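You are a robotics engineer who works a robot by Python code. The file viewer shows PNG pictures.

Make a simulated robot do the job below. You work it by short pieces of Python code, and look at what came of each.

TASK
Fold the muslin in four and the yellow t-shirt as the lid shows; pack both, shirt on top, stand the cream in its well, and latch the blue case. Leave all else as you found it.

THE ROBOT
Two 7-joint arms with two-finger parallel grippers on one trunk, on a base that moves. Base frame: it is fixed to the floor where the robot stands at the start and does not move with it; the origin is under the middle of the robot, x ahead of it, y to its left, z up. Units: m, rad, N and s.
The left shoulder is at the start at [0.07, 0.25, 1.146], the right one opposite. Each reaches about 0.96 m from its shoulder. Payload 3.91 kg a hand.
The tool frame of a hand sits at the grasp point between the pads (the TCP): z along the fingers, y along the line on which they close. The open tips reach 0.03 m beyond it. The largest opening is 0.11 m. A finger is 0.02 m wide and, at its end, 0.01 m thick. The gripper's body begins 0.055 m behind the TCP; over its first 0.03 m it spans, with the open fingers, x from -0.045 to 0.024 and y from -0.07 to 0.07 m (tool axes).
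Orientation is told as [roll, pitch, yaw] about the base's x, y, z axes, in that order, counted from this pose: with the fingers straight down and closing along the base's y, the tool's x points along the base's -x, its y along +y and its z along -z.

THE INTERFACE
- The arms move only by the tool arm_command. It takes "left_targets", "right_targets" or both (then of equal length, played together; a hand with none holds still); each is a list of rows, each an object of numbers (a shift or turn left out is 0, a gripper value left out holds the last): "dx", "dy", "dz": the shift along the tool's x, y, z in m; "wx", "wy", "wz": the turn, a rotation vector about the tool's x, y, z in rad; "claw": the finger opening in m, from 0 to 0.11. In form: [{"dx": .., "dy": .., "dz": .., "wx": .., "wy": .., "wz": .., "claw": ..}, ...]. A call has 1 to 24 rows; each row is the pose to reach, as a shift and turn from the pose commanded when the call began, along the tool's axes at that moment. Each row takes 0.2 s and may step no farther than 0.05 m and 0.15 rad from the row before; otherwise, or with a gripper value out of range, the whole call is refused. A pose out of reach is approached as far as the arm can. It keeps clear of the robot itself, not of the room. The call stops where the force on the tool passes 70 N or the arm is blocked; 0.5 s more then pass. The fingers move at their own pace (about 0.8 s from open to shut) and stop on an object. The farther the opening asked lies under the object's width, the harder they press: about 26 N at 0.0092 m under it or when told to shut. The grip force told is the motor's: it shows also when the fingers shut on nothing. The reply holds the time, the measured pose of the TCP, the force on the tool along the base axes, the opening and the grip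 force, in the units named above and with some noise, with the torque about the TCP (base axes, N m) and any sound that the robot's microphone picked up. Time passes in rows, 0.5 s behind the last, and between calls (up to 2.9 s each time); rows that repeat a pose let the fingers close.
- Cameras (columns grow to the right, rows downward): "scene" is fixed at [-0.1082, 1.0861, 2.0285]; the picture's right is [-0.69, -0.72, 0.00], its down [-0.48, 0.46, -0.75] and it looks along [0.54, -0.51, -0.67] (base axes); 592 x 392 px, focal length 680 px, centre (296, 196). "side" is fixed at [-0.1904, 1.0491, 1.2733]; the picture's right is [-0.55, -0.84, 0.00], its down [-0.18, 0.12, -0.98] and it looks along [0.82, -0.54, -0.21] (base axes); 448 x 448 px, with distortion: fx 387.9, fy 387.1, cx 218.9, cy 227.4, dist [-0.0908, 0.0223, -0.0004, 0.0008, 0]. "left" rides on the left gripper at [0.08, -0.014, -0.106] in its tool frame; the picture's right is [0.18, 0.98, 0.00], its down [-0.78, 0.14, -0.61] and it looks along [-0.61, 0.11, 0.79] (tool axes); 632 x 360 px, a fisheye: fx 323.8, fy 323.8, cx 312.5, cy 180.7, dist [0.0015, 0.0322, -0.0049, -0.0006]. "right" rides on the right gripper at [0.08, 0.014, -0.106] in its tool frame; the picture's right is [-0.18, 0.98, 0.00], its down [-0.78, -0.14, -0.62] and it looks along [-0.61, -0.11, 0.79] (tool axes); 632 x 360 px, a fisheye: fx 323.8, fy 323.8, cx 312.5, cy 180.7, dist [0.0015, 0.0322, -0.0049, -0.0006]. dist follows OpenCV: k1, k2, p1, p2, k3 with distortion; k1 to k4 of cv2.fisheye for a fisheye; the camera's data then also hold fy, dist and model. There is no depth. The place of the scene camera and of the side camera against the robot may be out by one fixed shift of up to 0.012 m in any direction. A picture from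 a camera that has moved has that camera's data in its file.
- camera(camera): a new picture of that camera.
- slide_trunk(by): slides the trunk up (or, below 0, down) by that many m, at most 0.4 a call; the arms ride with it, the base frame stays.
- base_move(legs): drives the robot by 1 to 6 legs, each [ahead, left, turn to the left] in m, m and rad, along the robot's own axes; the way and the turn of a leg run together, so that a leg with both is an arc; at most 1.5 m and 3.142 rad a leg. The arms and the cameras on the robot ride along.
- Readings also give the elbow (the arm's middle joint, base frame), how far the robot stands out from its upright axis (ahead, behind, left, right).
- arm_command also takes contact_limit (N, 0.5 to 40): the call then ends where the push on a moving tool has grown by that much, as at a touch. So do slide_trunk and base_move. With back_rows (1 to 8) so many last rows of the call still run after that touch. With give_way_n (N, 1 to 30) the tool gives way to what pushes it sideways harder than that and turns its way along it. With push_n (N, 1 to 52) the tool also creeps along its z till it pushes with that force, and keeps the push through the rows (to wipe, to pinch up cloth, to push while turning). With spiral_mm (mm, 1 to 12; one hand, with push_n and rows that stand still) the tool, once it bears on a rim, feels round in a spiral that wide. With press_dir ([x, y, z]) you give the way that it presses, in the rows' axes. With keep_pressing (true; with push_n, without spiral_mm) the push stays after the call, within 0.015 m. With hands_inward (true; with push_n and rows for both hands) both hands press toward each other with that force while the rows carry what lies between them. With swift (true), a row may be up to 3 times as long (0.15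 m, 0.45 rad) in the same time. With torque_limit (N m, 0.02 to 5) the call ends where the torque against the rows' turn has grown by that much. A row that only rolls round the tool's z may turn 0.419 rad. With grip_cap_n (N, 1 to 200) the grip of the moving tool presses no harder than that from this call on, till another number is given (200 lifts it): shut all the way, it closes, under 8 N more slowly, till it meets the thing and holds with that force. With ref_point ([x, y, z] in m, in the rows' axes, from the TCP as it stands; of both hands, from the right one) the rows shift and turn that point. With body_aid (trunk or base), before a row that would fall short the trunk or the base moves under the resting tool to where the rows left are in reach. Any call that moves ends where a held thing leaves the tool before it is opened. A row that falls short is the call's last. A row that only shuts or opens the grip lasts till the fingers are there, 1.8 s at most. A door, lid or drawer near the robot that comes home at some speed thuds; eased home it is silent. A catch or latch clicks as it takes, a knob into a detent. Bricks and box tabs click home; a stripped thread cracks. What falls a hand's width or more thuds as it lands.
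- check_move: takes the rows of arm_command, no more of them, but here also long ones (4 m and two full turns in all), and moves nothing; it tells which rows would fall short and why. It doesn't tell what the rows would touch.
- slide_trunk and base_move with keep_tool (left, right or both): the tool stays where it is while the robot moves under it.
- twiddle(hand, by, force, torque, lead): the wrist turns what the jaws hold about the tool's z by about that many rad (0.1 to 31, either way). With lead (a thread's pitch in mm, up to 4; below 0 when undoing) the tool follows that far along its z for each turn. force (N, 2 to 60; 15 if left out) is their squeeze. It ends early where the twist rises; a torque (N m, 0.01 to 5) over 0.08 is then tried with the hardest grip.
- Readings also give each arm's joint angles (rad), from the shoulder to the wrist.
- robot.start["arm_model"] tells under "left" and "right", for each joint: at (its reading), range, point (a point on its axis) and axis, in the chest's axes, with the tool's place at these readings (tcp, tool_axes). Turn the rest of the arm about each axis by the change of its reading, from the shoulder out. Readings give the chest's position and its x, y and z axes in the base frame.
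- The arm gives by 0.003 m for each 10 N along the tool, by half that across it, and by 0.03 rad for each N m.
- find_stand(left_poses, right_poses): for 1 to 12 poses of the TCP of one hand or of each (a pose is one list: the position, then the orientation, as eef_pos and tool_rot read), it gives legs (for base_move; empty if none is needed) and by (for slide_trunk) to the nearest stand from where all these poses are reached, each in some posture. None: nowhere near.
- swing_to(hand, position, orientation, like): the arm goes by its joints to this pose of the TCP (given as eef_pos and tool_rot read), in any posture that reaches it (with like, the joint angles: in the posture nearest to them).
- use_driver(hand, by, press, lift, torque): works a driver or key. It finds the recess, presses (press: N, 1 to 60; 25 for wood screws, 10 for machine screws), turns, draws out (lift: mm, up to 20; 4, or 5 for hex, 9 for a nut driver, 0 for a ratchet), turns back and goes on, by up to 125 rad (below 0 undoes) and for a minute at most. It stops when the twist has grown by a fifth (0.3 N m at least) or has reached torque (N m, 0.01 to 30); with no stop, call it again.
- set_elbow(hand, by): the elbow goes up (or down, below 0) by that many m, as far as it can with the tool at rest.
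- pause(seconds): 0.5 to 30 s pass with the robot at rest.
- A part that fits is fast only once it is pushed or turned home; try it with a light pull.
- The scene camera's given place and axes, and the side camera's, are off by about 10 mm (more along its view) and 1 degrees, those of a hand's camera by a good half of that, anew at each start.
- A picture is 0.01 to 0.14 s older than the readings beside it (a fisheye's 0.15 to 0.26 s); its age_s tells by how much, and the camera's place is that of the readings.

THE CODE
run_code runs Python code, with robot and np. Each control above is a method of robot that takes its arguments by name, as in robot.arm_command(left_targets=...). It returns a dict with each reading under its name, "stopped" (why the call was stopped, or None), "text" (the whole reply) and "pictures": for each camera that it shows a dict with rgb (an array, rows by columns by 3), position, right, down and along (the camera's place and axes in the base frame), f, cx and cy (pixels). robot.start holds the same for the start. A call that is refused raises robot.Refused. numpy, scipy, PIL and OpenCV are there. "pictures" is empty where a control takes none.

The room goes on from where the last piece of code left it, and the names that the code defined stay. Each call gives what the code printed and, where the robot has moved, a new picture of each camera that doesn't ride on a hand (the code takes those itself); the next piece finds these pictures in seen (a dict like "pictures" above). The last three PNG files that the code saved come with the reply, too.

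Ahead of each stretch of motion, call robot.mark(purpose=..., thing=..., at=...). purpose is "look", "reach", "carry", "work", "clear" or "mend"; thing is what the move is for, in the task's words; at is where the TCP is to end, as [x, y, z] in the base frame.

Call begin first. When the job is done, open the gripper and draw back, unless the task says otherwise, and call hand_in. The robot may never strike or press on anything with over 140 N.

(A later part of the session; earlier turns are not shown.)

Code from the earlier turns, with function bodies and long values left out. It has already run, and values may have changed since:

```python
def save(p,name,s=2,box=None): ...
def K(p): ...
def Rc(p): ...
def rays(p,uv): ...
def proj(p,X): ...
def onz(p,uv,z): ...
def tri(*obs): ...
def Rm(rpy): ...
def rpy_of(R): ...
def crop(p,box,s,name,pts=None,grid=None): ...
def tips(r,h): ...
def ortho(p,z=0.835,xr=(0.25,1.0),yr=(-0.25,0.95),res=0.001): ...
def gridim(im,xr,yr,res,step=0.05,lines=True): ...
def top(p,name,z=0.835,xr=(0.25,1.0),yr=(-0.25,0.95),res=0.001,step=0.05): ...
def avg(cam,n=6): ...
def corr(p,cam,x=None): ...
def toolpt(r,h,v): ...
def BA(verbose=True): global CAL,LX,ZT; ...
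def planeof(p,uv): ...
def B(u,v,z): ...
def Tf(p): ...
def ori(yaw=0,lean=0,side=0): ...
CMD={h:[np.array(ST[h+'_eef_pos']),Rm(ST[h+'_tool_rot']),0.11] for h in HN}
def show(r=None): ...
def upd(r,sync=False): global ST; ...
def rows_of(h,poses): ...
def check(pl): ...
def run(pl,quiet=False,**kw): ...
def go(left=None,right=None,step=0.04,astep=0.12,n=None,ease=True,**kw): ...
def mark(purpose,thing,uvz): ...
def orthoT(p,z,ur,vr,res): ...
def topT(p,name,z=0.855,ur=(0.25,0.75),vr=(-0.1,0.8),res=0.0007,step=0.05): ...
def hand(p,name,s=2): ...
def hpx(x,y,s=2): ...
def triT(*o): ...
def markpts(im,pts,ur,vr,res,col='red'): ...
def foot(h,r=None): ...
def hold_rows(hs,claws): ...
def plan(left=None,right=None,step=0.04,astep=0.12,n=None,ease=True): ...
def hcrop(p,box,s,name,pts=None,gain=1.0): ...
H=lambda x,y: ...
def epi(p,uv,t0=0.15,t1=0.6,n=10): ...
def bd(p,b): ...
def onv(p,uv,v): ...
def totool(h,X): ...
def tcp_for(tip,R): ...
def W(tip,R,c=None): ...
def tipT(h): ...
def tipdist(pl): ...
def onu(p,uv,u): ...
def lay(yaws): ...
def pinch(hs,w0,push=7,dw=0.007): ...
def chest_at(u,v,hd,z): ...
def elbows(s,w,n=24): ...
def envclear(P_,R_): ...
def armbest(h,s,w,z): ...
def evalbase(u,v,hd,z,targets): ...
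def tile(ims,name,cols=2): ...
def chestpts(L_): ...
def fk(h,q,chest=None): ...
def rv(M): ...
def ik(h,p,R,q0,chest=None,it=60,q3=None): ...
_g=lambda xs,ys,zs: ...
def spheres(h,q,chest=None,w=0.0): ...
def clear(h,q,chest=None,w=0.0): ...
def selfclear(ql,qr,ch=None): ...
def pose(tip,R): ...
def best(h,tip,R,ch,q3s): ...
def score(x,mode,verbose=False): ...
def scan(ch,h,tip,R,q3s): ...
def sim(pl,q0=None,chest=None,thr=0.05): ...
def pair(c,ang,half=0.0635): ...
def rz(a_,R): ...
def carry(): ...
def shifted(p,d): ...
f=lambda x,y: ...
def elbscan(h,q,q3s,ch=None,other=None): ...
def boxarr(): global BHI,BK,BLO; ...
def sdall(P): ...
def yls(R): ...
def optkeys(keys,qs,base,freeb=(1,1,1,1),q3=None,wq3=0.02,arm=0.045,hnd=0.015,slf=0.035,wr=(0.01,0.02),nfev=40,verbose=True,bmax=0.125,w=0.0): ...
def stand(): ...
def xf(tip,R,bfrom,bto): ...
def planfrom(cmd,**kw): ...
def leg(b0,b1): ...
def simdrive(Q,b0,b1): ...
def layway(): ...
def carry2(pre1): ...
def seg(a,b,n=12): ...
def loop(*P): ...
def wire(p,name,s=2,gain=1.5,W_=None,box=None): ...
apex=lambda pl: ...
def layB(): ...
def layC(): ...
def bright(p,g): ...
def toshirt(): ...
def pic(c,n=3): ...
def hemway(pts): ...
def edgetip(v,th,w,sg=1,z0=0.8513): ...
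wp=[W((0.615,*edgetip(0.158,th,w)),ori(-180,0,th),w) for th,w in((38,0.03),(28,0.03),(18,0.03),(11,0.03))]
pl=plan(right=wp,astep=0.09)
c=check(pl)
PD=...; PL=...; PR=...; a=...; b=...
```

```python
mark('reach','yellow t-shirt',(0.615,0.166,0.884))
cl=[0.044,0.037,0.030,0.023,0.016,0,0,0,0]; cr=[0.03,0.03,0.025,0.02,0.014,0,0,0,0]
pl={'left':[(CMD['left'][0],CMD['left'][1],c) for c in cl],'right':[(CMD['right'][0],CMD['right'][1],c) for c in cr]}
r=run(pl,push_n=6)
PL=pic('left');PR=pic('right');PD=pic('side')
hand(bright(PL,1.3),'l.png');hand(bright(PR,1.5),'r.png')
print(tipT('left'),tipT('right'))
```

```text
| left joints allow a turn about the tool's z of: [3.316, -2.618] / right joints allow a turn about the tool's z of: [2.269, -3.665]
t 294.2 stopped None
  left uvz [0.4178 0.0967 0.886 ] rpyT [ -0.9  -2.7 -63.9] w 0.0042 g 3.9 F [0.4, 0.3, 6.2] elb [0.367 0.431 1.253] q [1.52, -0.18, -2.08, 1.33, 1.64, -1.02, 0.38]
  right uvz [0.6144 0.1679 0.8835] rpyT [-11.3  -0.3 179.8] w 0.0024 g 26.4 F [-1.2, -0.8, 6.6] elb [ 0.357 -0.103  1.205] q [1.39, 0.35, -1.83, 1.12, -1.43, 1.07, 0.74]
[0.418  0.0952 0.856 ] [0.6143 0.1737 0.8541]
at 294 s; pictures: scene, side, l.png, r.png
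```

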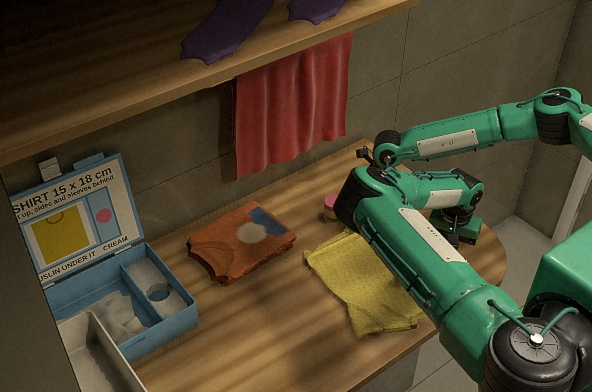

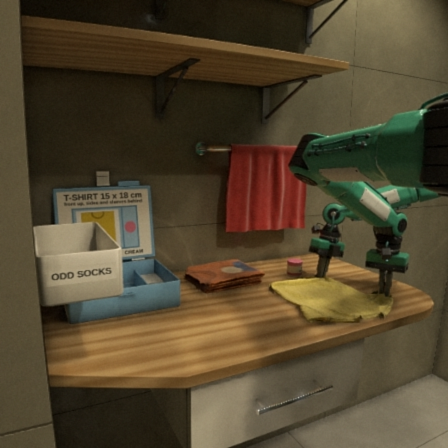

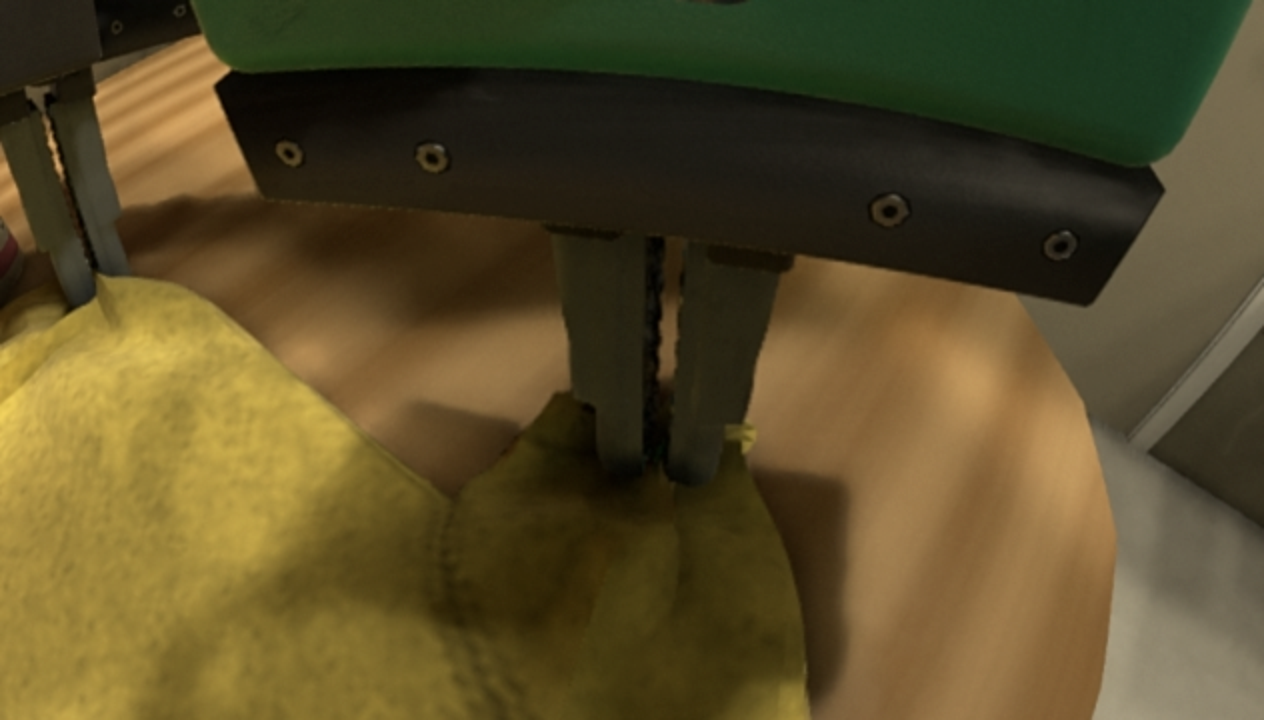

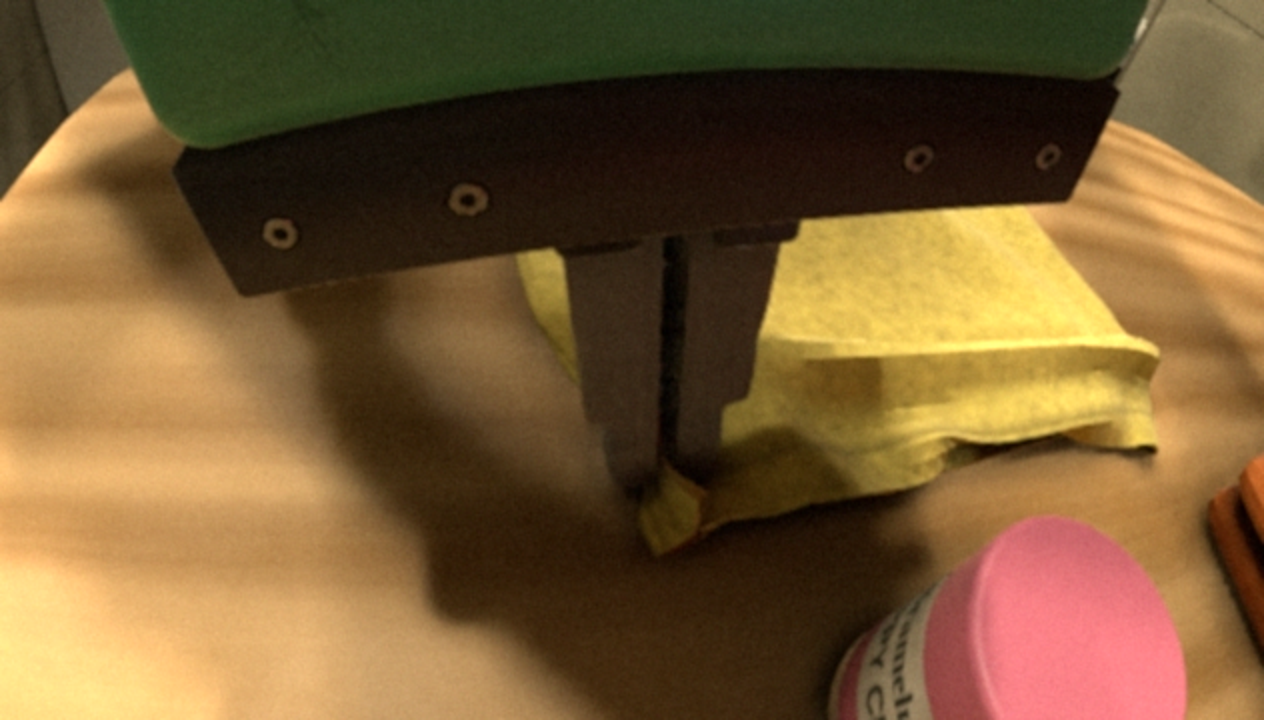

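```python
print(r['text'])
rr=robot.camera(camera='left');print({k:rr[k] for k in rr if 'width' in k or 'grip' in k or k=='time'})
def rfold(sl=-35,sr=-20,ll=0,lr=0):
    Lw=[W((0.418,0.104,0.876),ori(-64,0,-3),0),W((0.418,0.132,0.912),ori(-68,ll*.2,sl*.15),0),W((0.418,0.19,0.937),ori(-72,ll*.5,sl*.45),0),W((0.418,0.245,0.917),ori(-78,ll*.8,sl*.8),0),W((0.418,0.277,0.877),ori(-80,ll,sl),0)]
    Rw=[W((0.615,0.172,0.868),ori(-180,0,10),0),W((0.615,0.178,0.884),ori(-180,lr*.2,5),0),W((0.615,0.196,0.893),ori(-180,lr*.5,sr*.3),0),W((0.615,0.216,0.886),ori(-180,lr*.8,sr*.7),0),W((0.615,0.227,0.872),ori(-180,lr,sr),0)]
    return Lw,Rw
for a in [(-35,-20,0,0),(-35,-30,0,0),(-35,-30,10,-10),(-35,-30,10,10),(-40,-40,10,0)]:
    Lw,Rw=rfold(*a);pl=plan(left=Lw,right=Rw,step=0.025);print(a,len(pl['left']));Q=sim(pl)
```

```text
time: 294.2
left_eef_pos: [0.4259, 0.0502, 0.886]
left_tool_rot: [-0.016, -0.047, -1.225]
left_ft_force: [0.4, 0.3, 6.2]
left_mean force: [-0.04, 0.52, 5.06]
left_moment: [-0.02, 0.0, 0.0]
left_width: 0.0042
left_grip_force: 3.9
left_joint angles: [1.525, -0.176, -2.079, 1.332, 1.644, -1.025, 0.379]
left_elbow: [0.4119, 0.3882, 1.2531]
right_eef_pos: [0.6291, 0.0994, 0.8835]
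right_tool_rot: [-0.197, -0.005, 3.028]
right_ft_force: [-1.2, -0.8, 6.6]
right_mean force: [-0.93, -0.4, 5.7]
right_moment: [0.08, -0.03, 0.0]
right_width: 0.0024
right_grip_force: 26.4
right_joint angles: [1.386, 0.354, -1.831, 1.119, -1.433, 1.068, 0.738]
right_elbow: [0.3431, -0.1411, 1.2051]
left joints allow a turn about the tool's z of: [3.316, -2.618]
right joints allow a turn about the tool's z of: [2.269, -3.665]
trunk travel left (down, up): [-0.715, 0.225]
robot x, y, heading: [-0.061, 0.2737, -0.102]
stands out: [0.81, 0.29, 0.32, 0.46]
chest position: [-0.0572, 0.2713, 1.28]
chest axes: [[0.9948, -0.1018, -0.0036], [0.1018, 0.9948, 0.0009], [0.0034, -0.0013, 1.0]]
{}
(-35, -20, 0, 0) 12
left elbow [0.32 0.72 1.23] q [ 1.44  0.57 -2.01  1.81  1.6  -0.53 -0.28] err 0.0 lim {} {}
right elbow [0.37 0.06 1.22] q [ 1.45 -0.06 -2.04  0.8  -1.56  1.43  0.91] err 0.0002 lim {} {'orange': (0.047, 'body')}
  self (0.025, 'wrist', 'fore')
(-35, -30, 0, 0) 12
left elbow [0.32 0.72 1.23] q [ 1.44  0.57 -2.01  1.81  1.6  -0.53 -0.28] err 0.0 lim {} {}
right elbow [0.36 0.11 1.21] q [ 1.41 -0.19 -2.11  0.63 -1.6   1.54  0.88] err 0.0002 lim {} {'orange': (0.03, 'body')}
  self (0.025, 'wrist', 'fore')
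(-35, -30, 10, -10) 12
left elbow [0.32 0.71 1.25] q [ 1.51  0.55 -2.14  1.91  1.06 -0.41  0.23] err 0.0 lim {} {}
right elbow [0.34 0.16 1.18] q [ 1.31 -0.33 -2.11  0.22 -1.52  1.67  0.6 ] err 0.018 lim {2: 0.07} {'orange': (0.026, 'body')}
  self (0.025, 'wrist', 'fore')
(-35, -30, 10, 10) 12
left elbow [0.32 0.71 1.25] q [ 1.51  0.55 -2.14  1.91  1.06 -0.41  0.23] err 0.0 lim {} {}
right elbow [0.37 0.08 1.23] q [ 1.47 -0.12 -2.15  0.88 -1.71  1.44  1.09] err 0.0002 lim {} {'orange': (0.04, 'body')}
  self (0.025, 'wrist', 'fore')
(-40, -40, 10, 0) 12
left elbow [0.31 0.72 1.24] q [ 1.48  0.59 -2.13  1.9   1.08 -0.31  0.18] err 0.0 lim {} {}
right elbow [0.34 0.16 1.18] q [ 1.32 -0.34 -2.2   0.35 -1.65  1.64  0.78] err 0.0002 lim {2: 0.06} {'orange': (0.019, 'body')}
  self (0.025, 'wrist', 'fore')
at 294 s; pictures: none, as the robot has not moved
```

```python
mark('work','yellow t-shirt',(0.418,0.294,0.902))
Lw,Rw=rfold(-35,-25,0,5)
pl=plan(left=Lw[:2]+[W((0.418,0.16,0.93),ori(-70,0,-10),0)],right=Rw[:2]+[W((0.615,0.184,0.889),ori(-180,2,0),0)],step=0.022)
Q=sim(pl);c=check(pl)
if 'every row' in c['text']:
    r=run(pl)
    PL=pic('left');PR=pic('right');PD=pic('side')
    hand(bright(PL,1.3),'l.png');hand(bright(PR,1.5),'r.png');crop(PD,(260,230,420,330),7,'d.png')
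```

```text
left elbow [0.38 0.53 1.3 ] q [ 1.65  0.08 -2.01  1.63  1.64 -0.96  0.28] err 0.0002 lim {} {}
right elbow [ 0.37 -0.07  1.24] q [ 1.48  0.26 -1.91  1.13 -1.52  1.18  0.89] err 0.0002 lim {} {}
  self (0.025, 'wrist', 'fore')
check: every row is in reach
  | left joints allow a turn about the tool's z of: [3.142, -3.142] / right joints allow a turn about the tool's z of: [2.094, -3.84]
t 296.0 stopped None
  left uvz [0.4178 0.1662 0.9573] rpyT [ -3.4  -9.5 -69.6] w 0.0022 g 25.8 F [-0.5, 0.1, 0.3] elb [0.376 0.533 1.304] q [1.64, 0.08, -2.01, 1.64, 1.62, -0.96, 0.3]
  right uvz [0.6141 0.184  0.9161] rpyT [   0.2    2.2 -179.7] w 0.0024 g 26.0 F [-0.3, 0.0, 0.2] elb [ 0.37  -0.071  1.244] q [1.48, 0.27, -1.92, 1.16, -1.53, 1.17, 0.9]
at 296 s; pictures: scene, side, l.png, r.png, d.png
```

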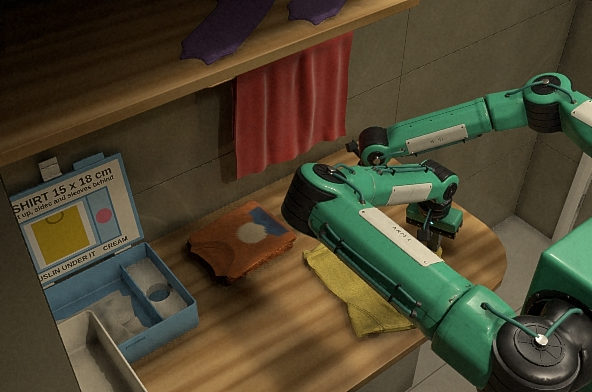

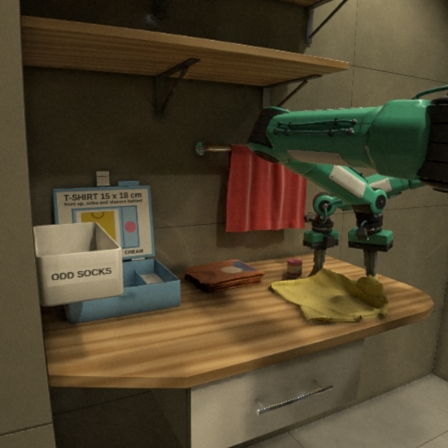

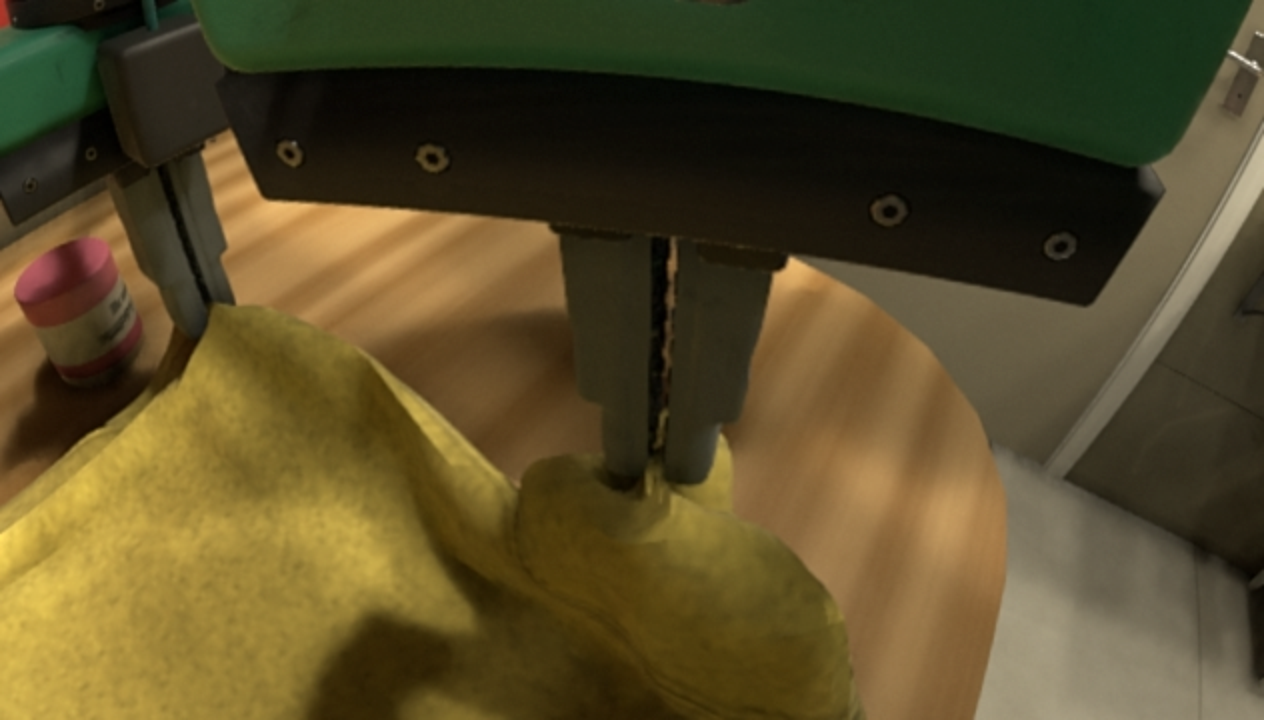

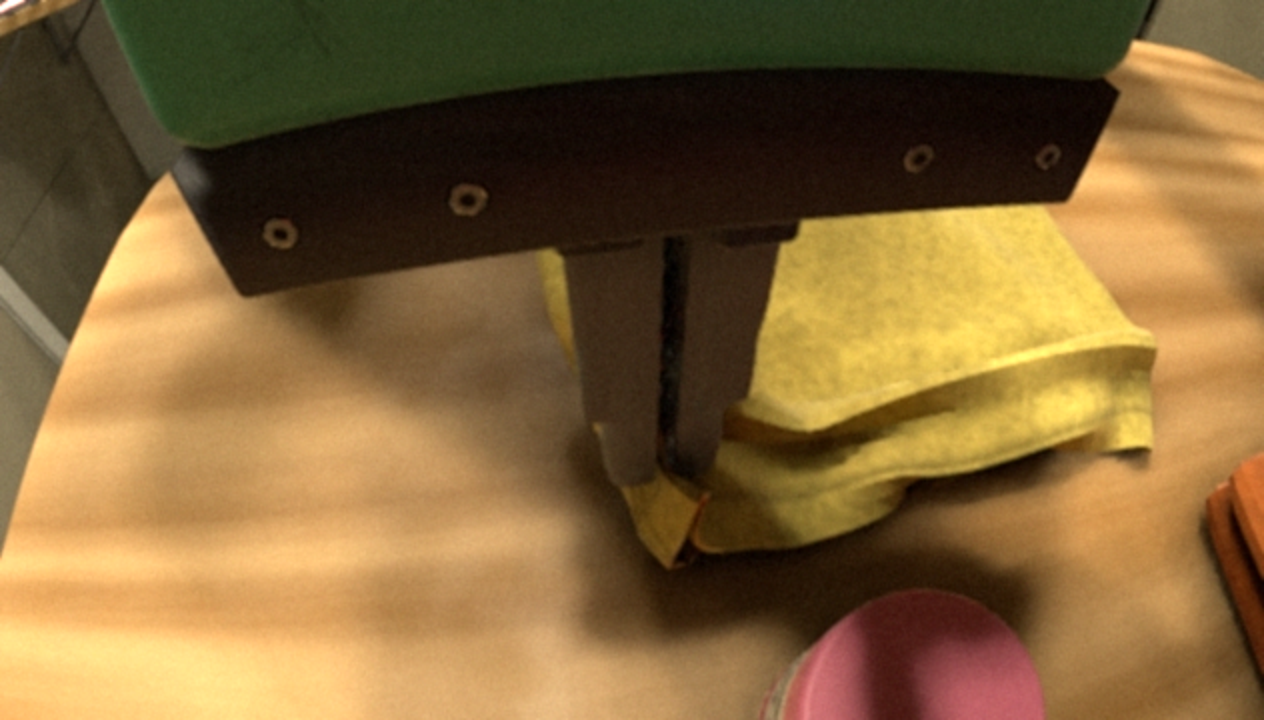

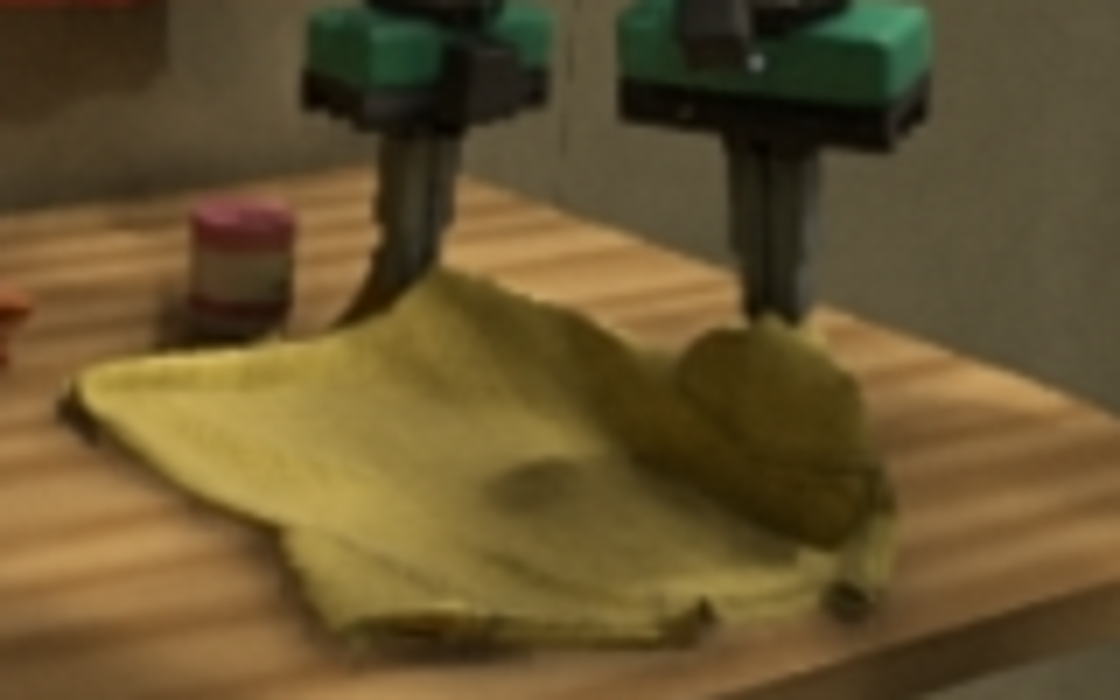

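```python
Lw,Rw=rfold(-35,-26,0,5)
pl=plan(left=Lw[2:],right=Rw[2:],step=0.022)
Q=sim(pl);c=check(pl)
if 'every row' in c['text']:
    r=run(pl)
    PL=pic('left');PR=pic('right');PD=pic('side');PS=pic('scene')
    hand(bright(PL,1.3),'l.png');hand(bright(PR,1.3),'r.png');crop(PD,(260,230,420,330),7,'d.png')
```

```text
left elbow [0.32 0.72 1.23] q [ 1.43  0.57 -2.01  1.81  1.59 -0.53 -0.28] err 0.0 lim {} {}
right elbow [0.37 0.07 1.23] q [ 1.45 -0.1  -2.1   0.83 -1.64  1.44  1.01] err 0.0 lim {} {'orange': (0.041, 'body')}
  self (0.051, 'wrist', 'fore')
check: every row is in reach
  | left joints allow a turn about the tool's z of: [2.618, -4.189] / right joints allow a turn about the tool's z of: [1.92, -4.014]
t 298.8 stopped None
  left uvz [0.417  0.2955 0.8988] rpyT [ -7.1 -34.4 -77.5] w 0.0022 g 26.0 F [-0.6, 0.4, 0.6] elb [0.317 0.718 1.228] q [1.43, 0.57, -2.02, 1.82, 1.56, -0.52, -0.24]
  right uvz [0.6124 0.2397 0.8956] rpyT [  26.1    5.1 -178.6] w 0.0024 g 25.6 F [0.2, -0.3, 0.2] elb [0.374 0.068 1.23 ] q [1.46, -0.08, -2.1, 0.87, -1.66, 1.43, 1.03]
at 299 s; pictures: scene, side, l.png, r.png, d.png
```

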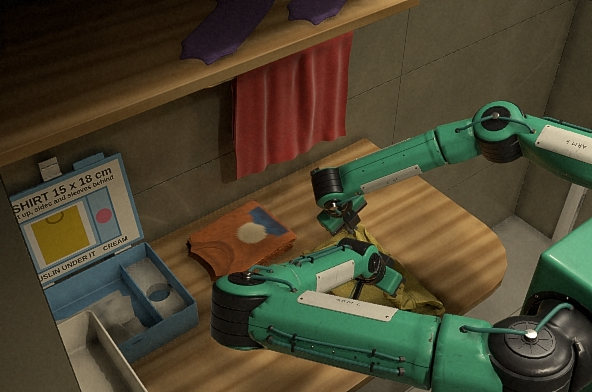

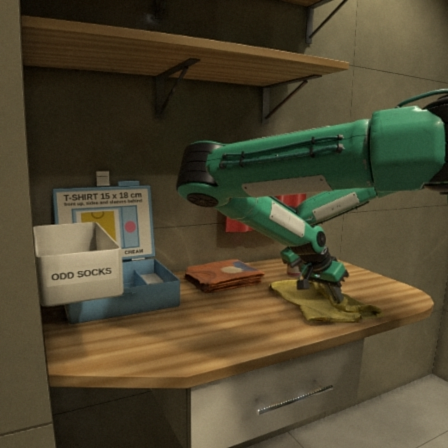

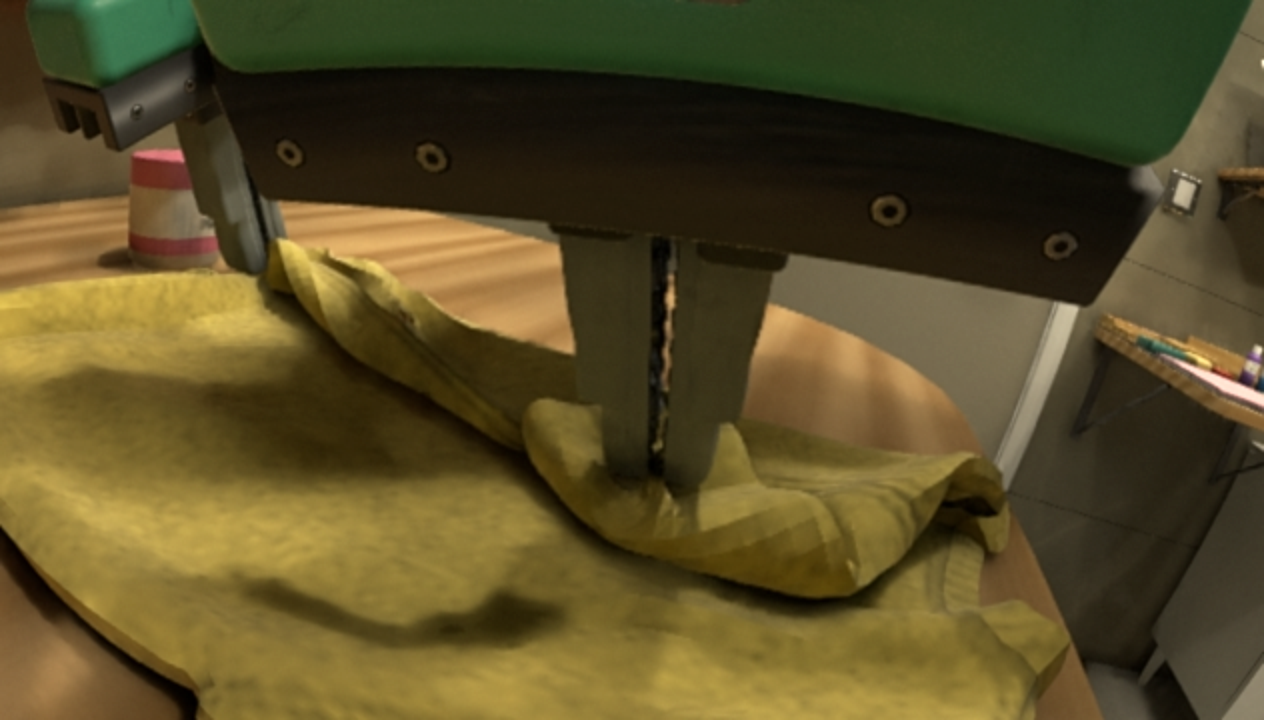

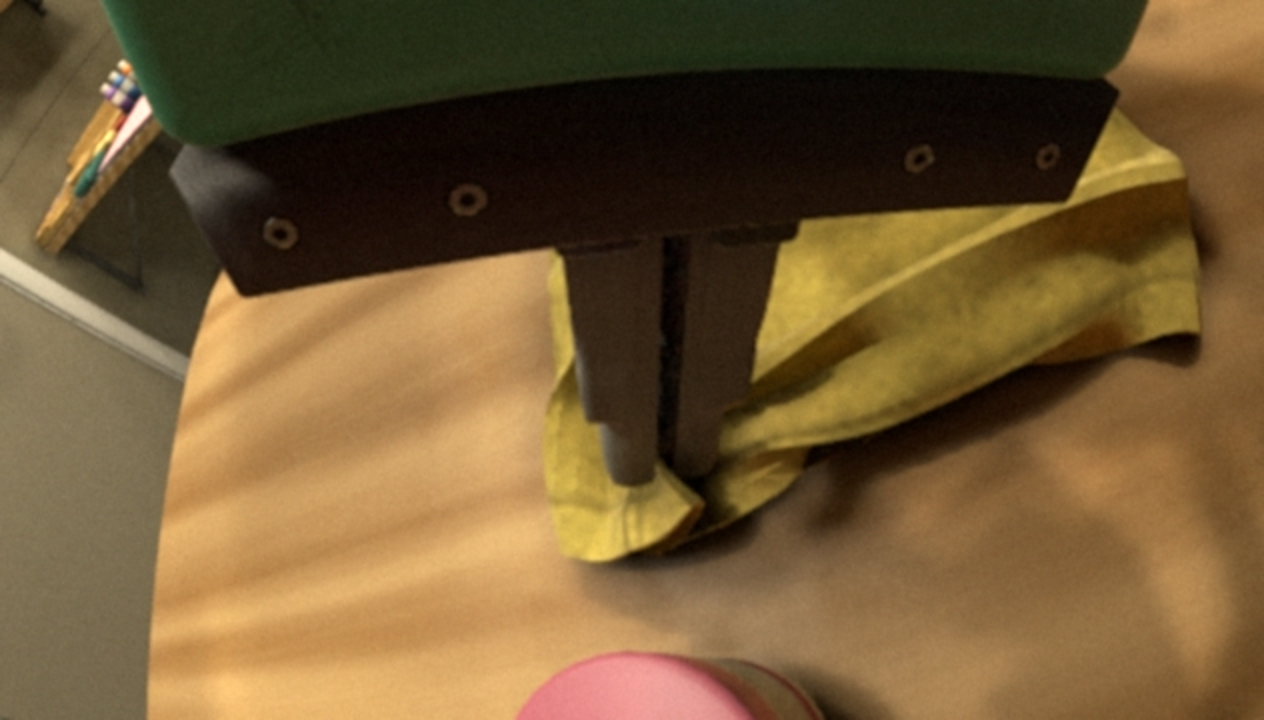

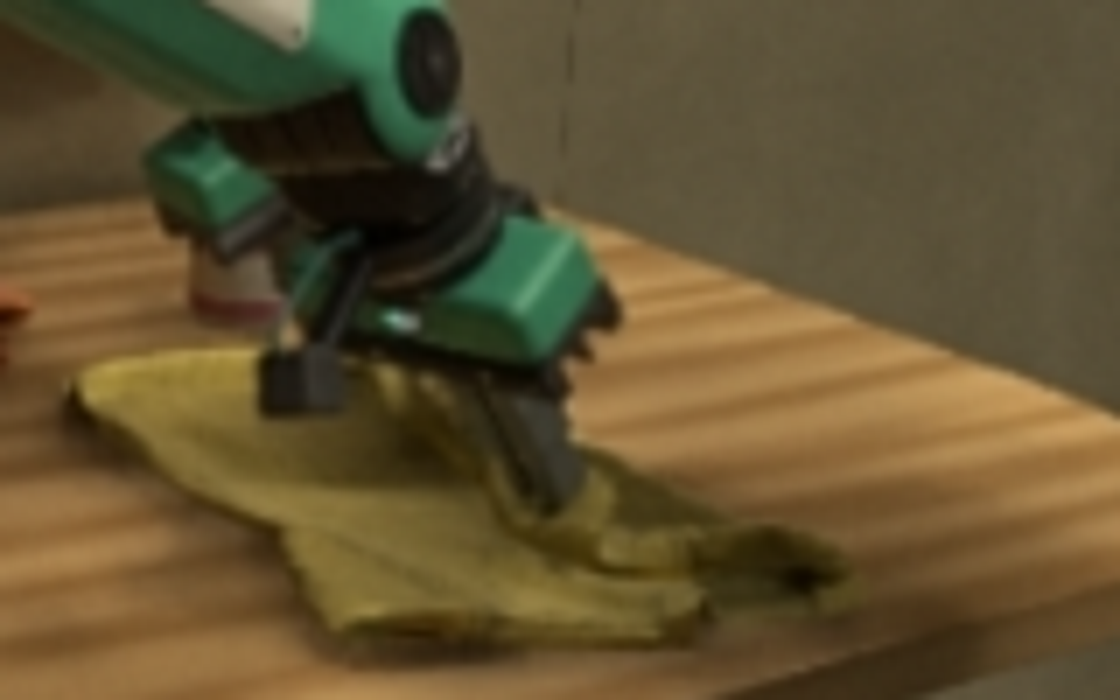

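```python
ur=(0.27,0.70);vr=(0.05,0.45)
a=topT(bright(PS,1.3),None,z=0.862,ur=ur,vr=vr);b=topT(bright(PR,1.2),None,z=0.862,ur=ur,vr=vr);c_=topT(bright(PL,1.3),None,z=0.862,ur=ur,vr=vr)
tile([a,b,c_],'a.png',cols=3)
crop(bright(PS,1.4),(290,200,470,340),6,'s.png')
a=hcrop(PR,(250,150,450,320),5,'r.png',gain=1.4)
```

```text
at 299 s; pictures: a.png, s.png, r.png
```

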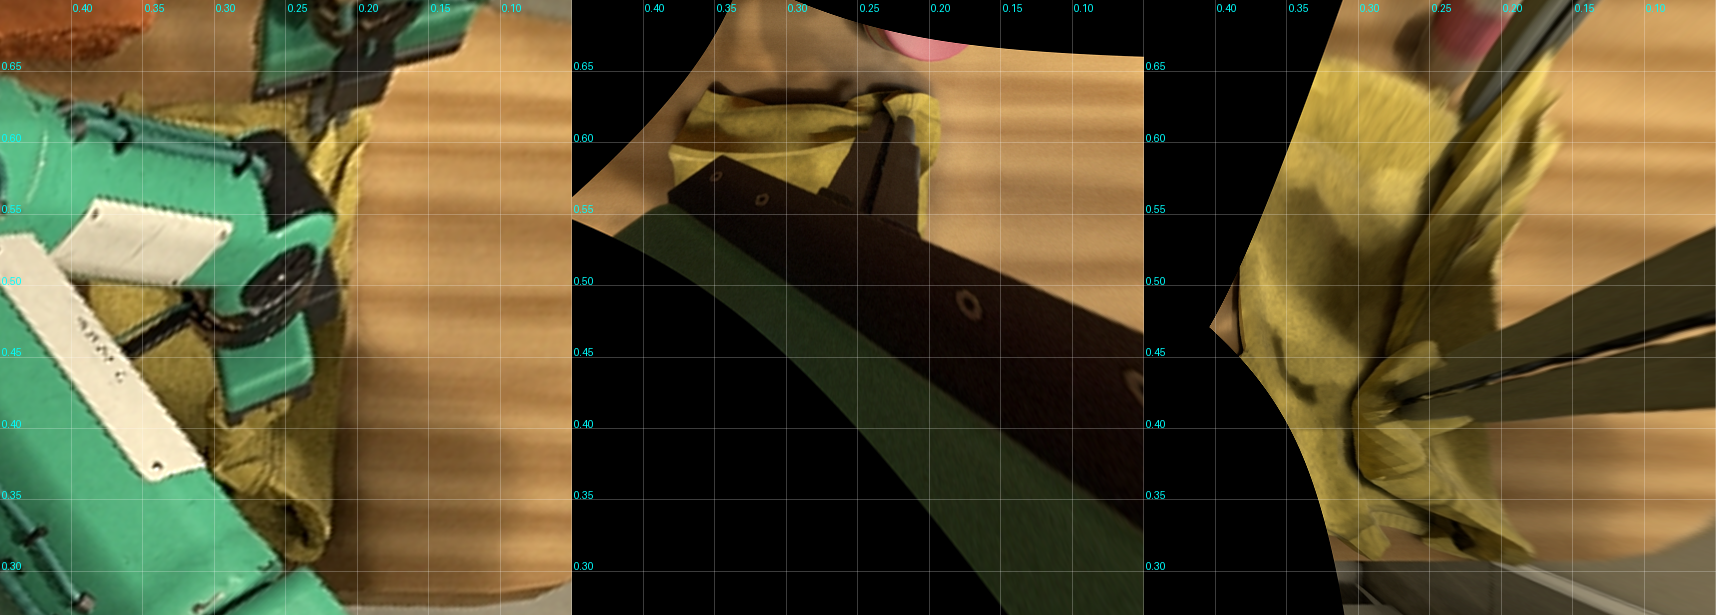

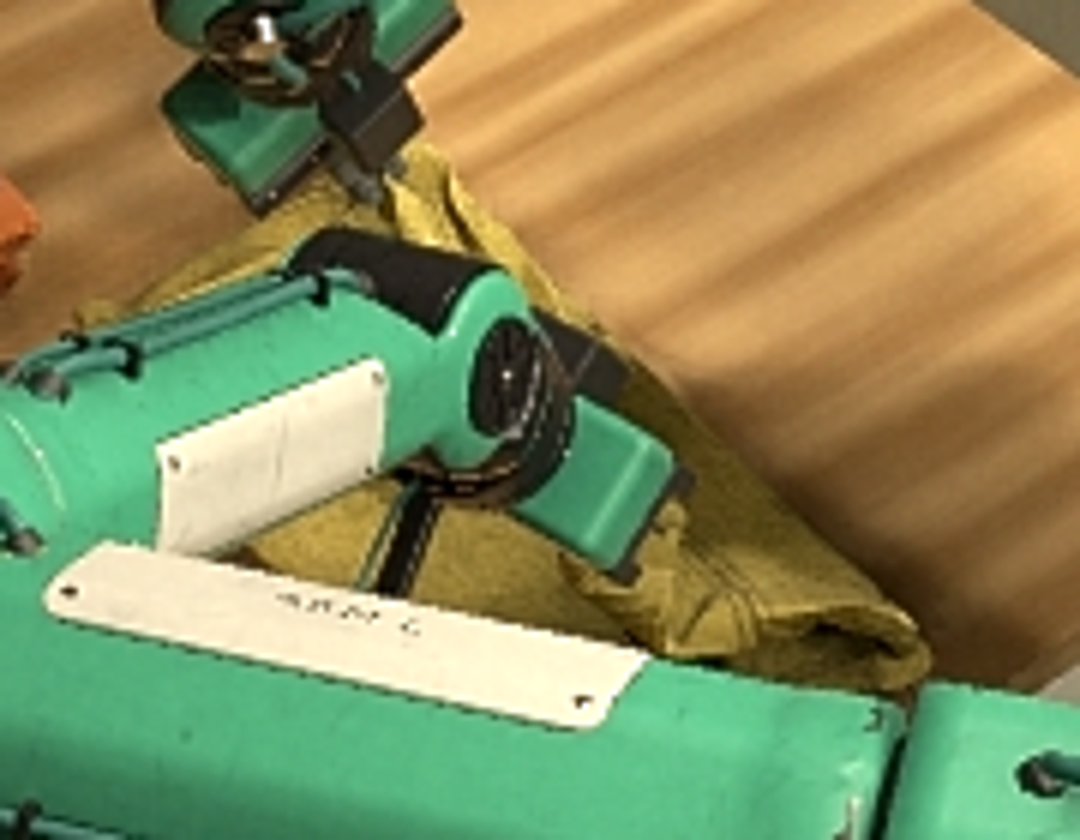

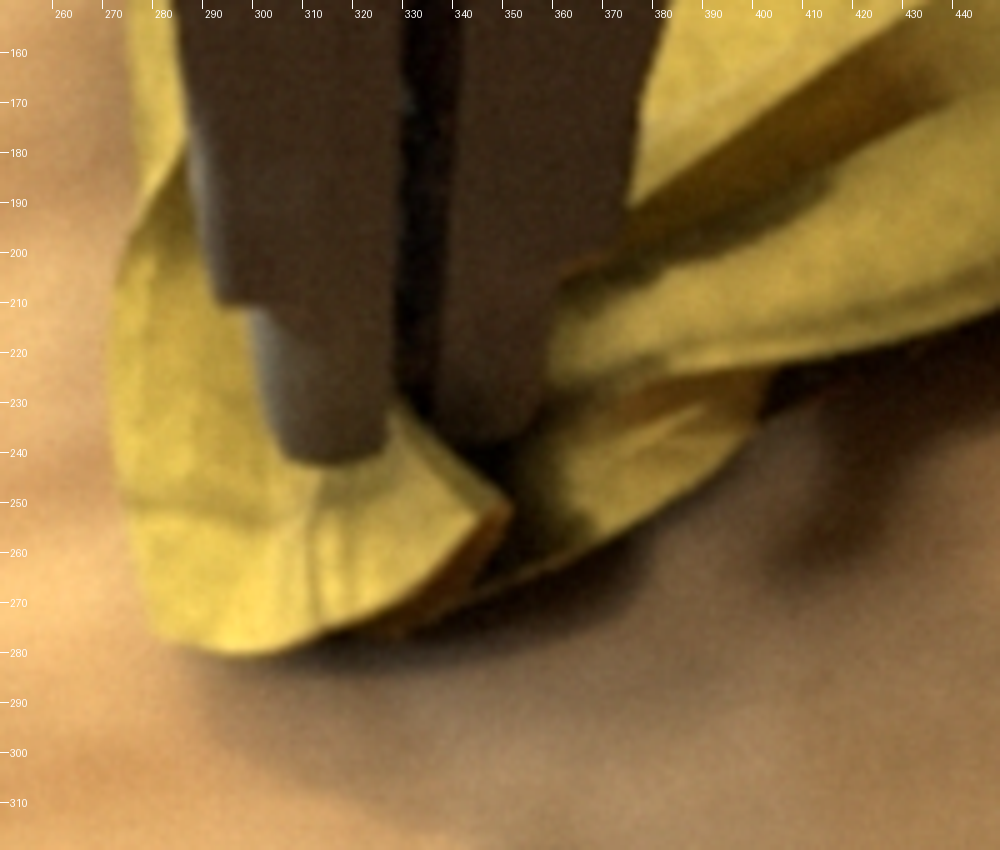

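```python
for t1 in (-15,-25,-35):
    Lw=[W((0.418,0.255,0.908),ori(-78,0,(t1-70)/3),0),W((0.418,0.21,0.928),ori(-76,0,(2*t1-35)/3),0),W((0.418,0.165,0.925),ori(-74,0,t1),0)]
    pl=plan(left=Lw,step=0.025);print(t1);Q=sim(pl)
```

```text
-15
left elbow [0.38 0.56 1.29] q [ 1.61  0.14 -2.    1.66  1.59 -0.88  0.2 ] err 0.0 lim {} {}
  self (-0.033, 'wrist', 'fore')
-25
left elbow [0.37 0.59 1.27] q [ 1.56  0.24 -1.98  1.72  1.55 -0.73  0.17] err 0.0 lim {} {}
  self (-0.008, 'wrist', 'fore')
-35
left elbow [0.36 0.63 1.25] q [ 1.5   0.32 -1.96  1.75  1.54 -0.58  0.09] err 0.0 lim {} {}
  self (0.015, 'wrist', 'fore')
at 299 s; pictures: none, as the robot has not moved
```

```python
for t1,l1 in ((-25,15),(-30,10),(-35,10),(-30,18),(-38,5)):
    Lw=[W((0.418,0.255,0.908),ori(-78,l1*.4,(t1-70)/3),0),W((0.418,0.21,0.928),ori(-77,l1*.8,(2*t1-35)/3),0),W((0.418,0.165,0.925),ori(-76,l1,t1),0)]
    pl=plan(left=Lw,step=0.025);print(t1,l1);Q=sim(pl)
```

```text
-25 15
left elbow [0.37 0.6  1.25] q [ 1.52  0.25 -1.96  1.86  1.   -0.81  0.54] err 0.0 lim {} {}
  self (0.035, 'wrist', 'fore')
-30 10
left elbow [0.36 0.62 1.25] q [ 1.51  0.29 -1.96  1.84  1.12 -0.68  0.42] err 0.0 lim {} {}
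  self (0.032, 'wrist', 'fore')
-35 10
left elbow [0.36 0.64 1.24] q [ 1.46  0.34 -1.94  1.85  1.08 -0.61  0.4 ] err 0.0 lim {} {}
  self (0.041, 'body', 'fore')
-30 18
left elbow [0.36 0.62 1.23] q [ 1.45  0.31 -1.92  1.9   0.83 -0.79  0.59] err 0.0001 lim {} {}
  self (0.046, 'body', 'fore')
-38 5
left elbow [0.36 0.64 1.24] q [ 1.47  0.35 -1.95  1.8   1.3  -0.52  0.22] err 0.0 lim {} {}
  self (0.036, 'wrist', 'fore')
at 299 s; pictures: none, as the robot has not moved
```

```python
mark('mend','yellow t-shirt',(0.412,0.25,0.905))
t1,l1=-32,12
Lw=[W((0.418,0.255,0.906),ori(-78,l1*.4,-34),0),W((0.418,0.21,0.924),ori(-77,l1*.8,-33),0),W((0.418,0.162,0.920),ori(-76,l1,t1),0)]
pl=plan(left=Lw,step=0.025);Q=sim(pl);c=check(pl)
if 'every row' in c['text']:
    r=run(pl)
    PL=pic('left');PR=pic('right');PD=pic('side');PS=pic('scene')
    a=topT(bright(PS,1.3),None,z=0.862,ur=ur,vr=vr);b=topT(bright(PR,1.2),None,z=0.862,ur=ur,vr=vr);c_=topT(bright(PL,1.3),None,z=0.862,ur=ur,vr=vr)
    tile([a,b,c_],'a.png',cols=3)
    hand(bright(PL,1.3),'l.png');crop(PD,(260,230,420,330),7,'d.png')
```

```text
left elbow [0.36 0.62 1.24] q [ 1.46  0.31 -1.94  1.85  1.02 -0.68  0.47] err 0.0 lim {} {}
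  self (0.043, 'body', 'fore')
check: every row is in reach
  | left joints allow a turn about the tool's z of: [4.887, -3.491]
t 300.5 stopped None
  left uvz [0.4111 0.1783 0.9426] rpyT [  4.4 -34.2 -77.3] w 0.0022 g 26.1 F [-0.6, 0.6, 0.4] elb [0.357 0.627 1.227] q [1.44, 0.32, -1.92, 1.86, 0.99, -0.7, 0.47]
  right uvz [0.6123 0.2397 0.8957] rpyT [  26.1    5.1 -178.6] w 0.0024 g 26.2 F [-0.1, 0.1, 0.1] elb [0.374 0.068 1.23 ] q [1.46, -0.08, -2.1, 0.87, -1.66, 1.43, 1.03]
at 301 s; pictures: scene, side, a.png, l.png, d.png
```

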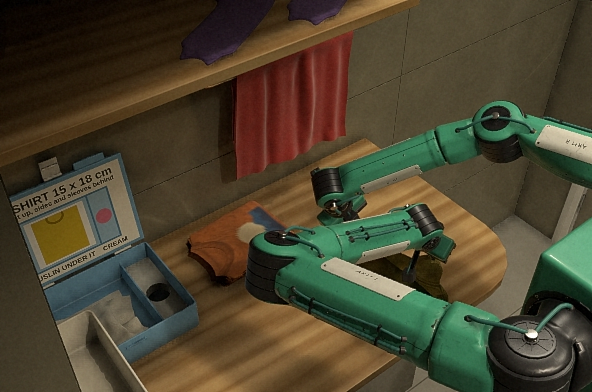

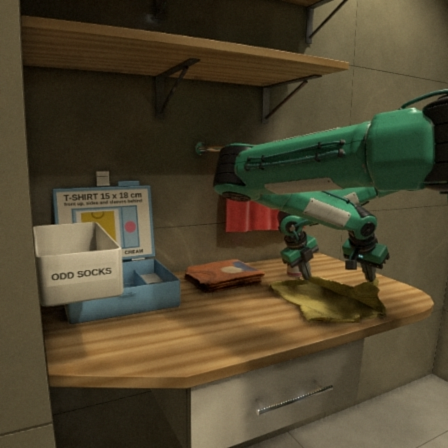

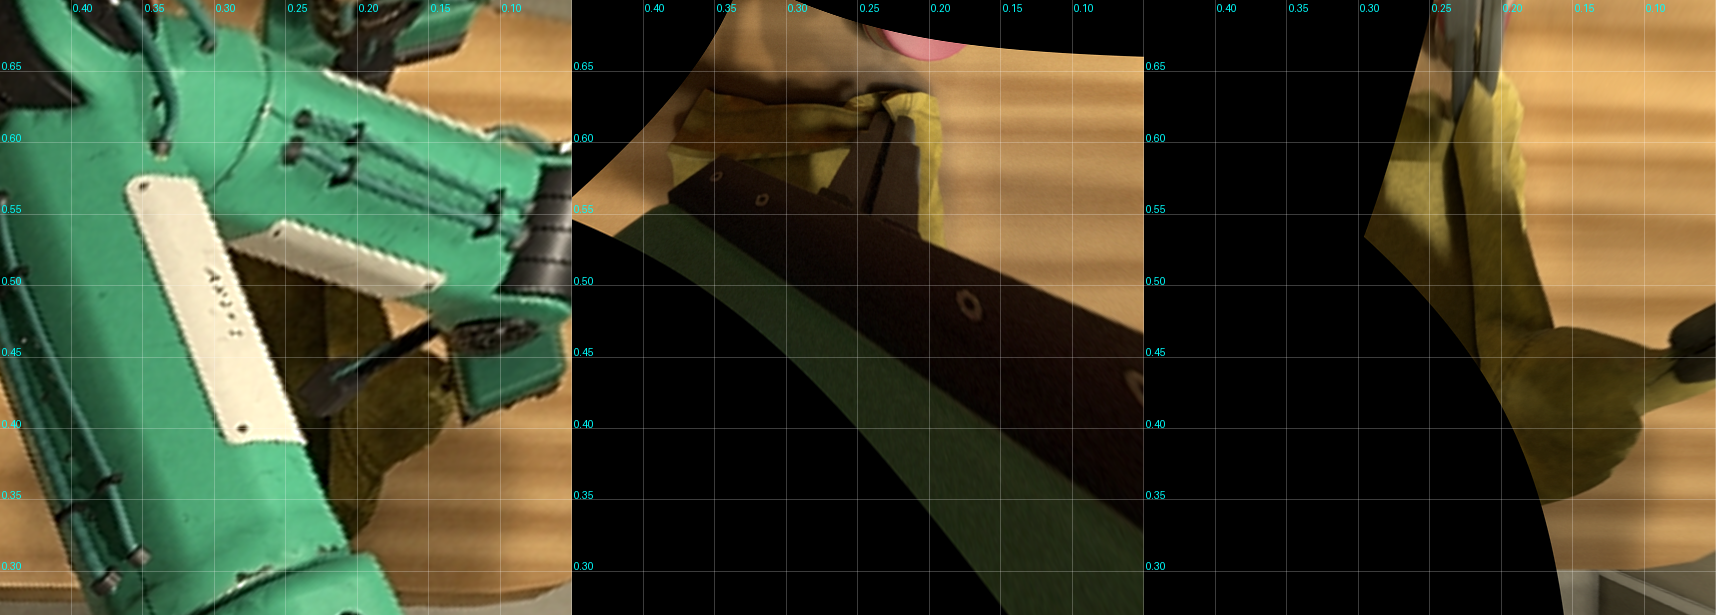

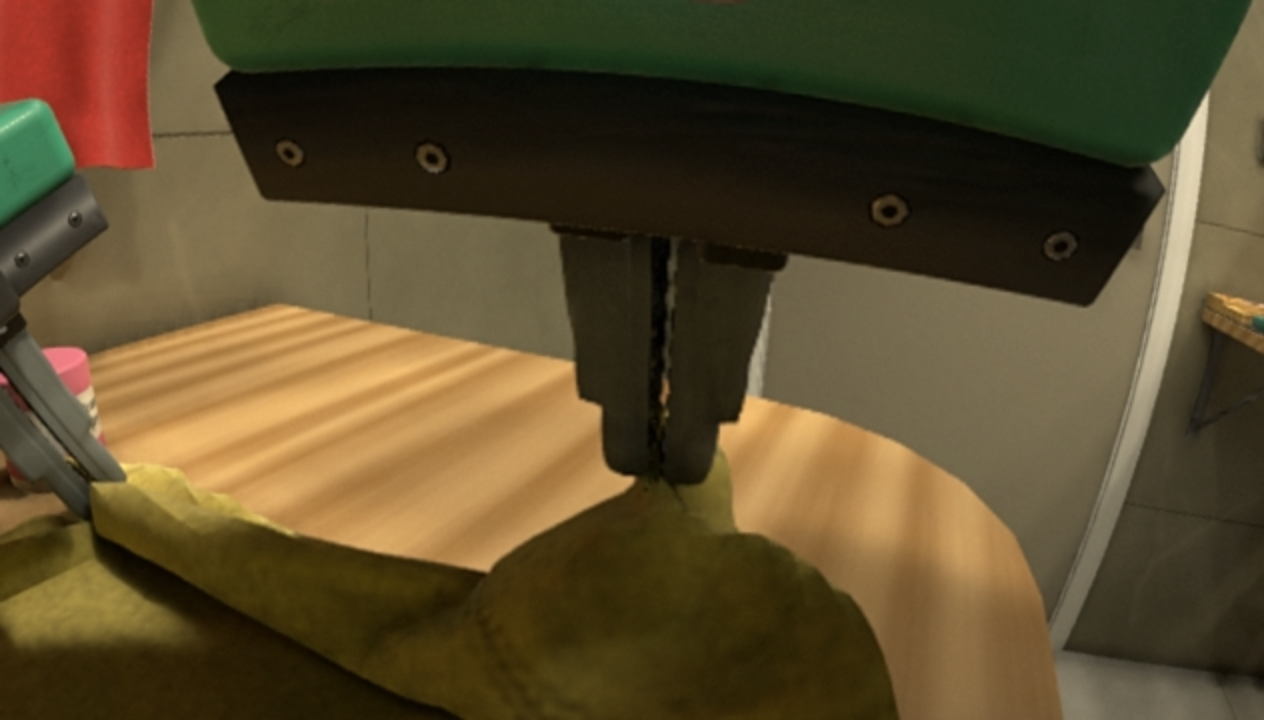

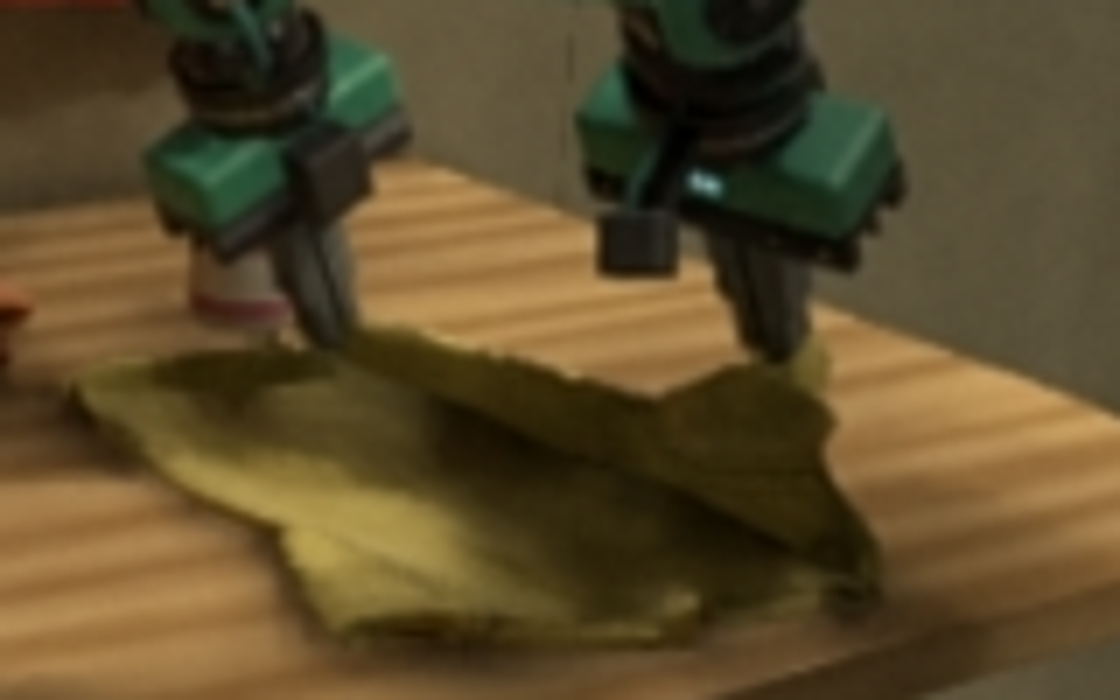

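```python
Lw=[W((0.418,0.19,0.911),ori(-77,10,-35),0),W((0.418,0.215,0.897),ori(-78,8,-37),0),W((0.418,0.234,0.883),ori(-78,6,-38),0)]
pl=plan(left=Lw,step=0.02);Q=sim(pl);c=check(pl)
if 'every row' in c['text']:
    r=run(pl)
    PL=pic('left');PR=pic('right');PD=pic('side');PS=pic('scene')
    a=topT(bright(PS,1.5),None,z=0.868,ur=ur,vr=vr);b=topT(bright(PR,1.2),None,z=0.862,ur=ur,vr=vr);c_=topT(bright(PL,1.3),None,z=0.868,ur=ur,vr=vr)
    tile([a,b,c_],'a.png',cols=3)
    hand(bright(PL,1.3),'l.png');crop(bright(PD,1.3),(260,230,420,330),7,'d.png')
```

```text
left elbow [0.33 0.69 1.23] q [ 1.44  0.49 -2.04  1.84  1.26 -0.43  0.1 ] err 0.0 lim {} {}
  self (0.046, 'body', 'fore')
check: every row is in reach
  | left joints allow a turn about the tool's z of: [5.585, -3.84]
t 302.0 stopped None
  left uvz [0.4146 0.2538 0.9041] rpyT [ -2.5 -38.7 -76.9] w 0.0022 g 25.8 F [-0.8, 0.4, 0.5] elb [0.331 0.692 1.229] q [1.44, 0.49, -2.05, 1.85, 1.22, -0.42, 0.14]
  right uvz [0.6117 0.2401 0.8956] rpyT [  26.1    5.1 -178.6] w 0.0024 g 25.9 F [0.6, -0.2, -0.1] elb [0.374 0.068 1.231] q [1.46, -0.08, -2.1, 0.87, -1.66, 1.43, 1.03]
at 302 s; pictures: scene, side, a.png, l.png, d.png
```

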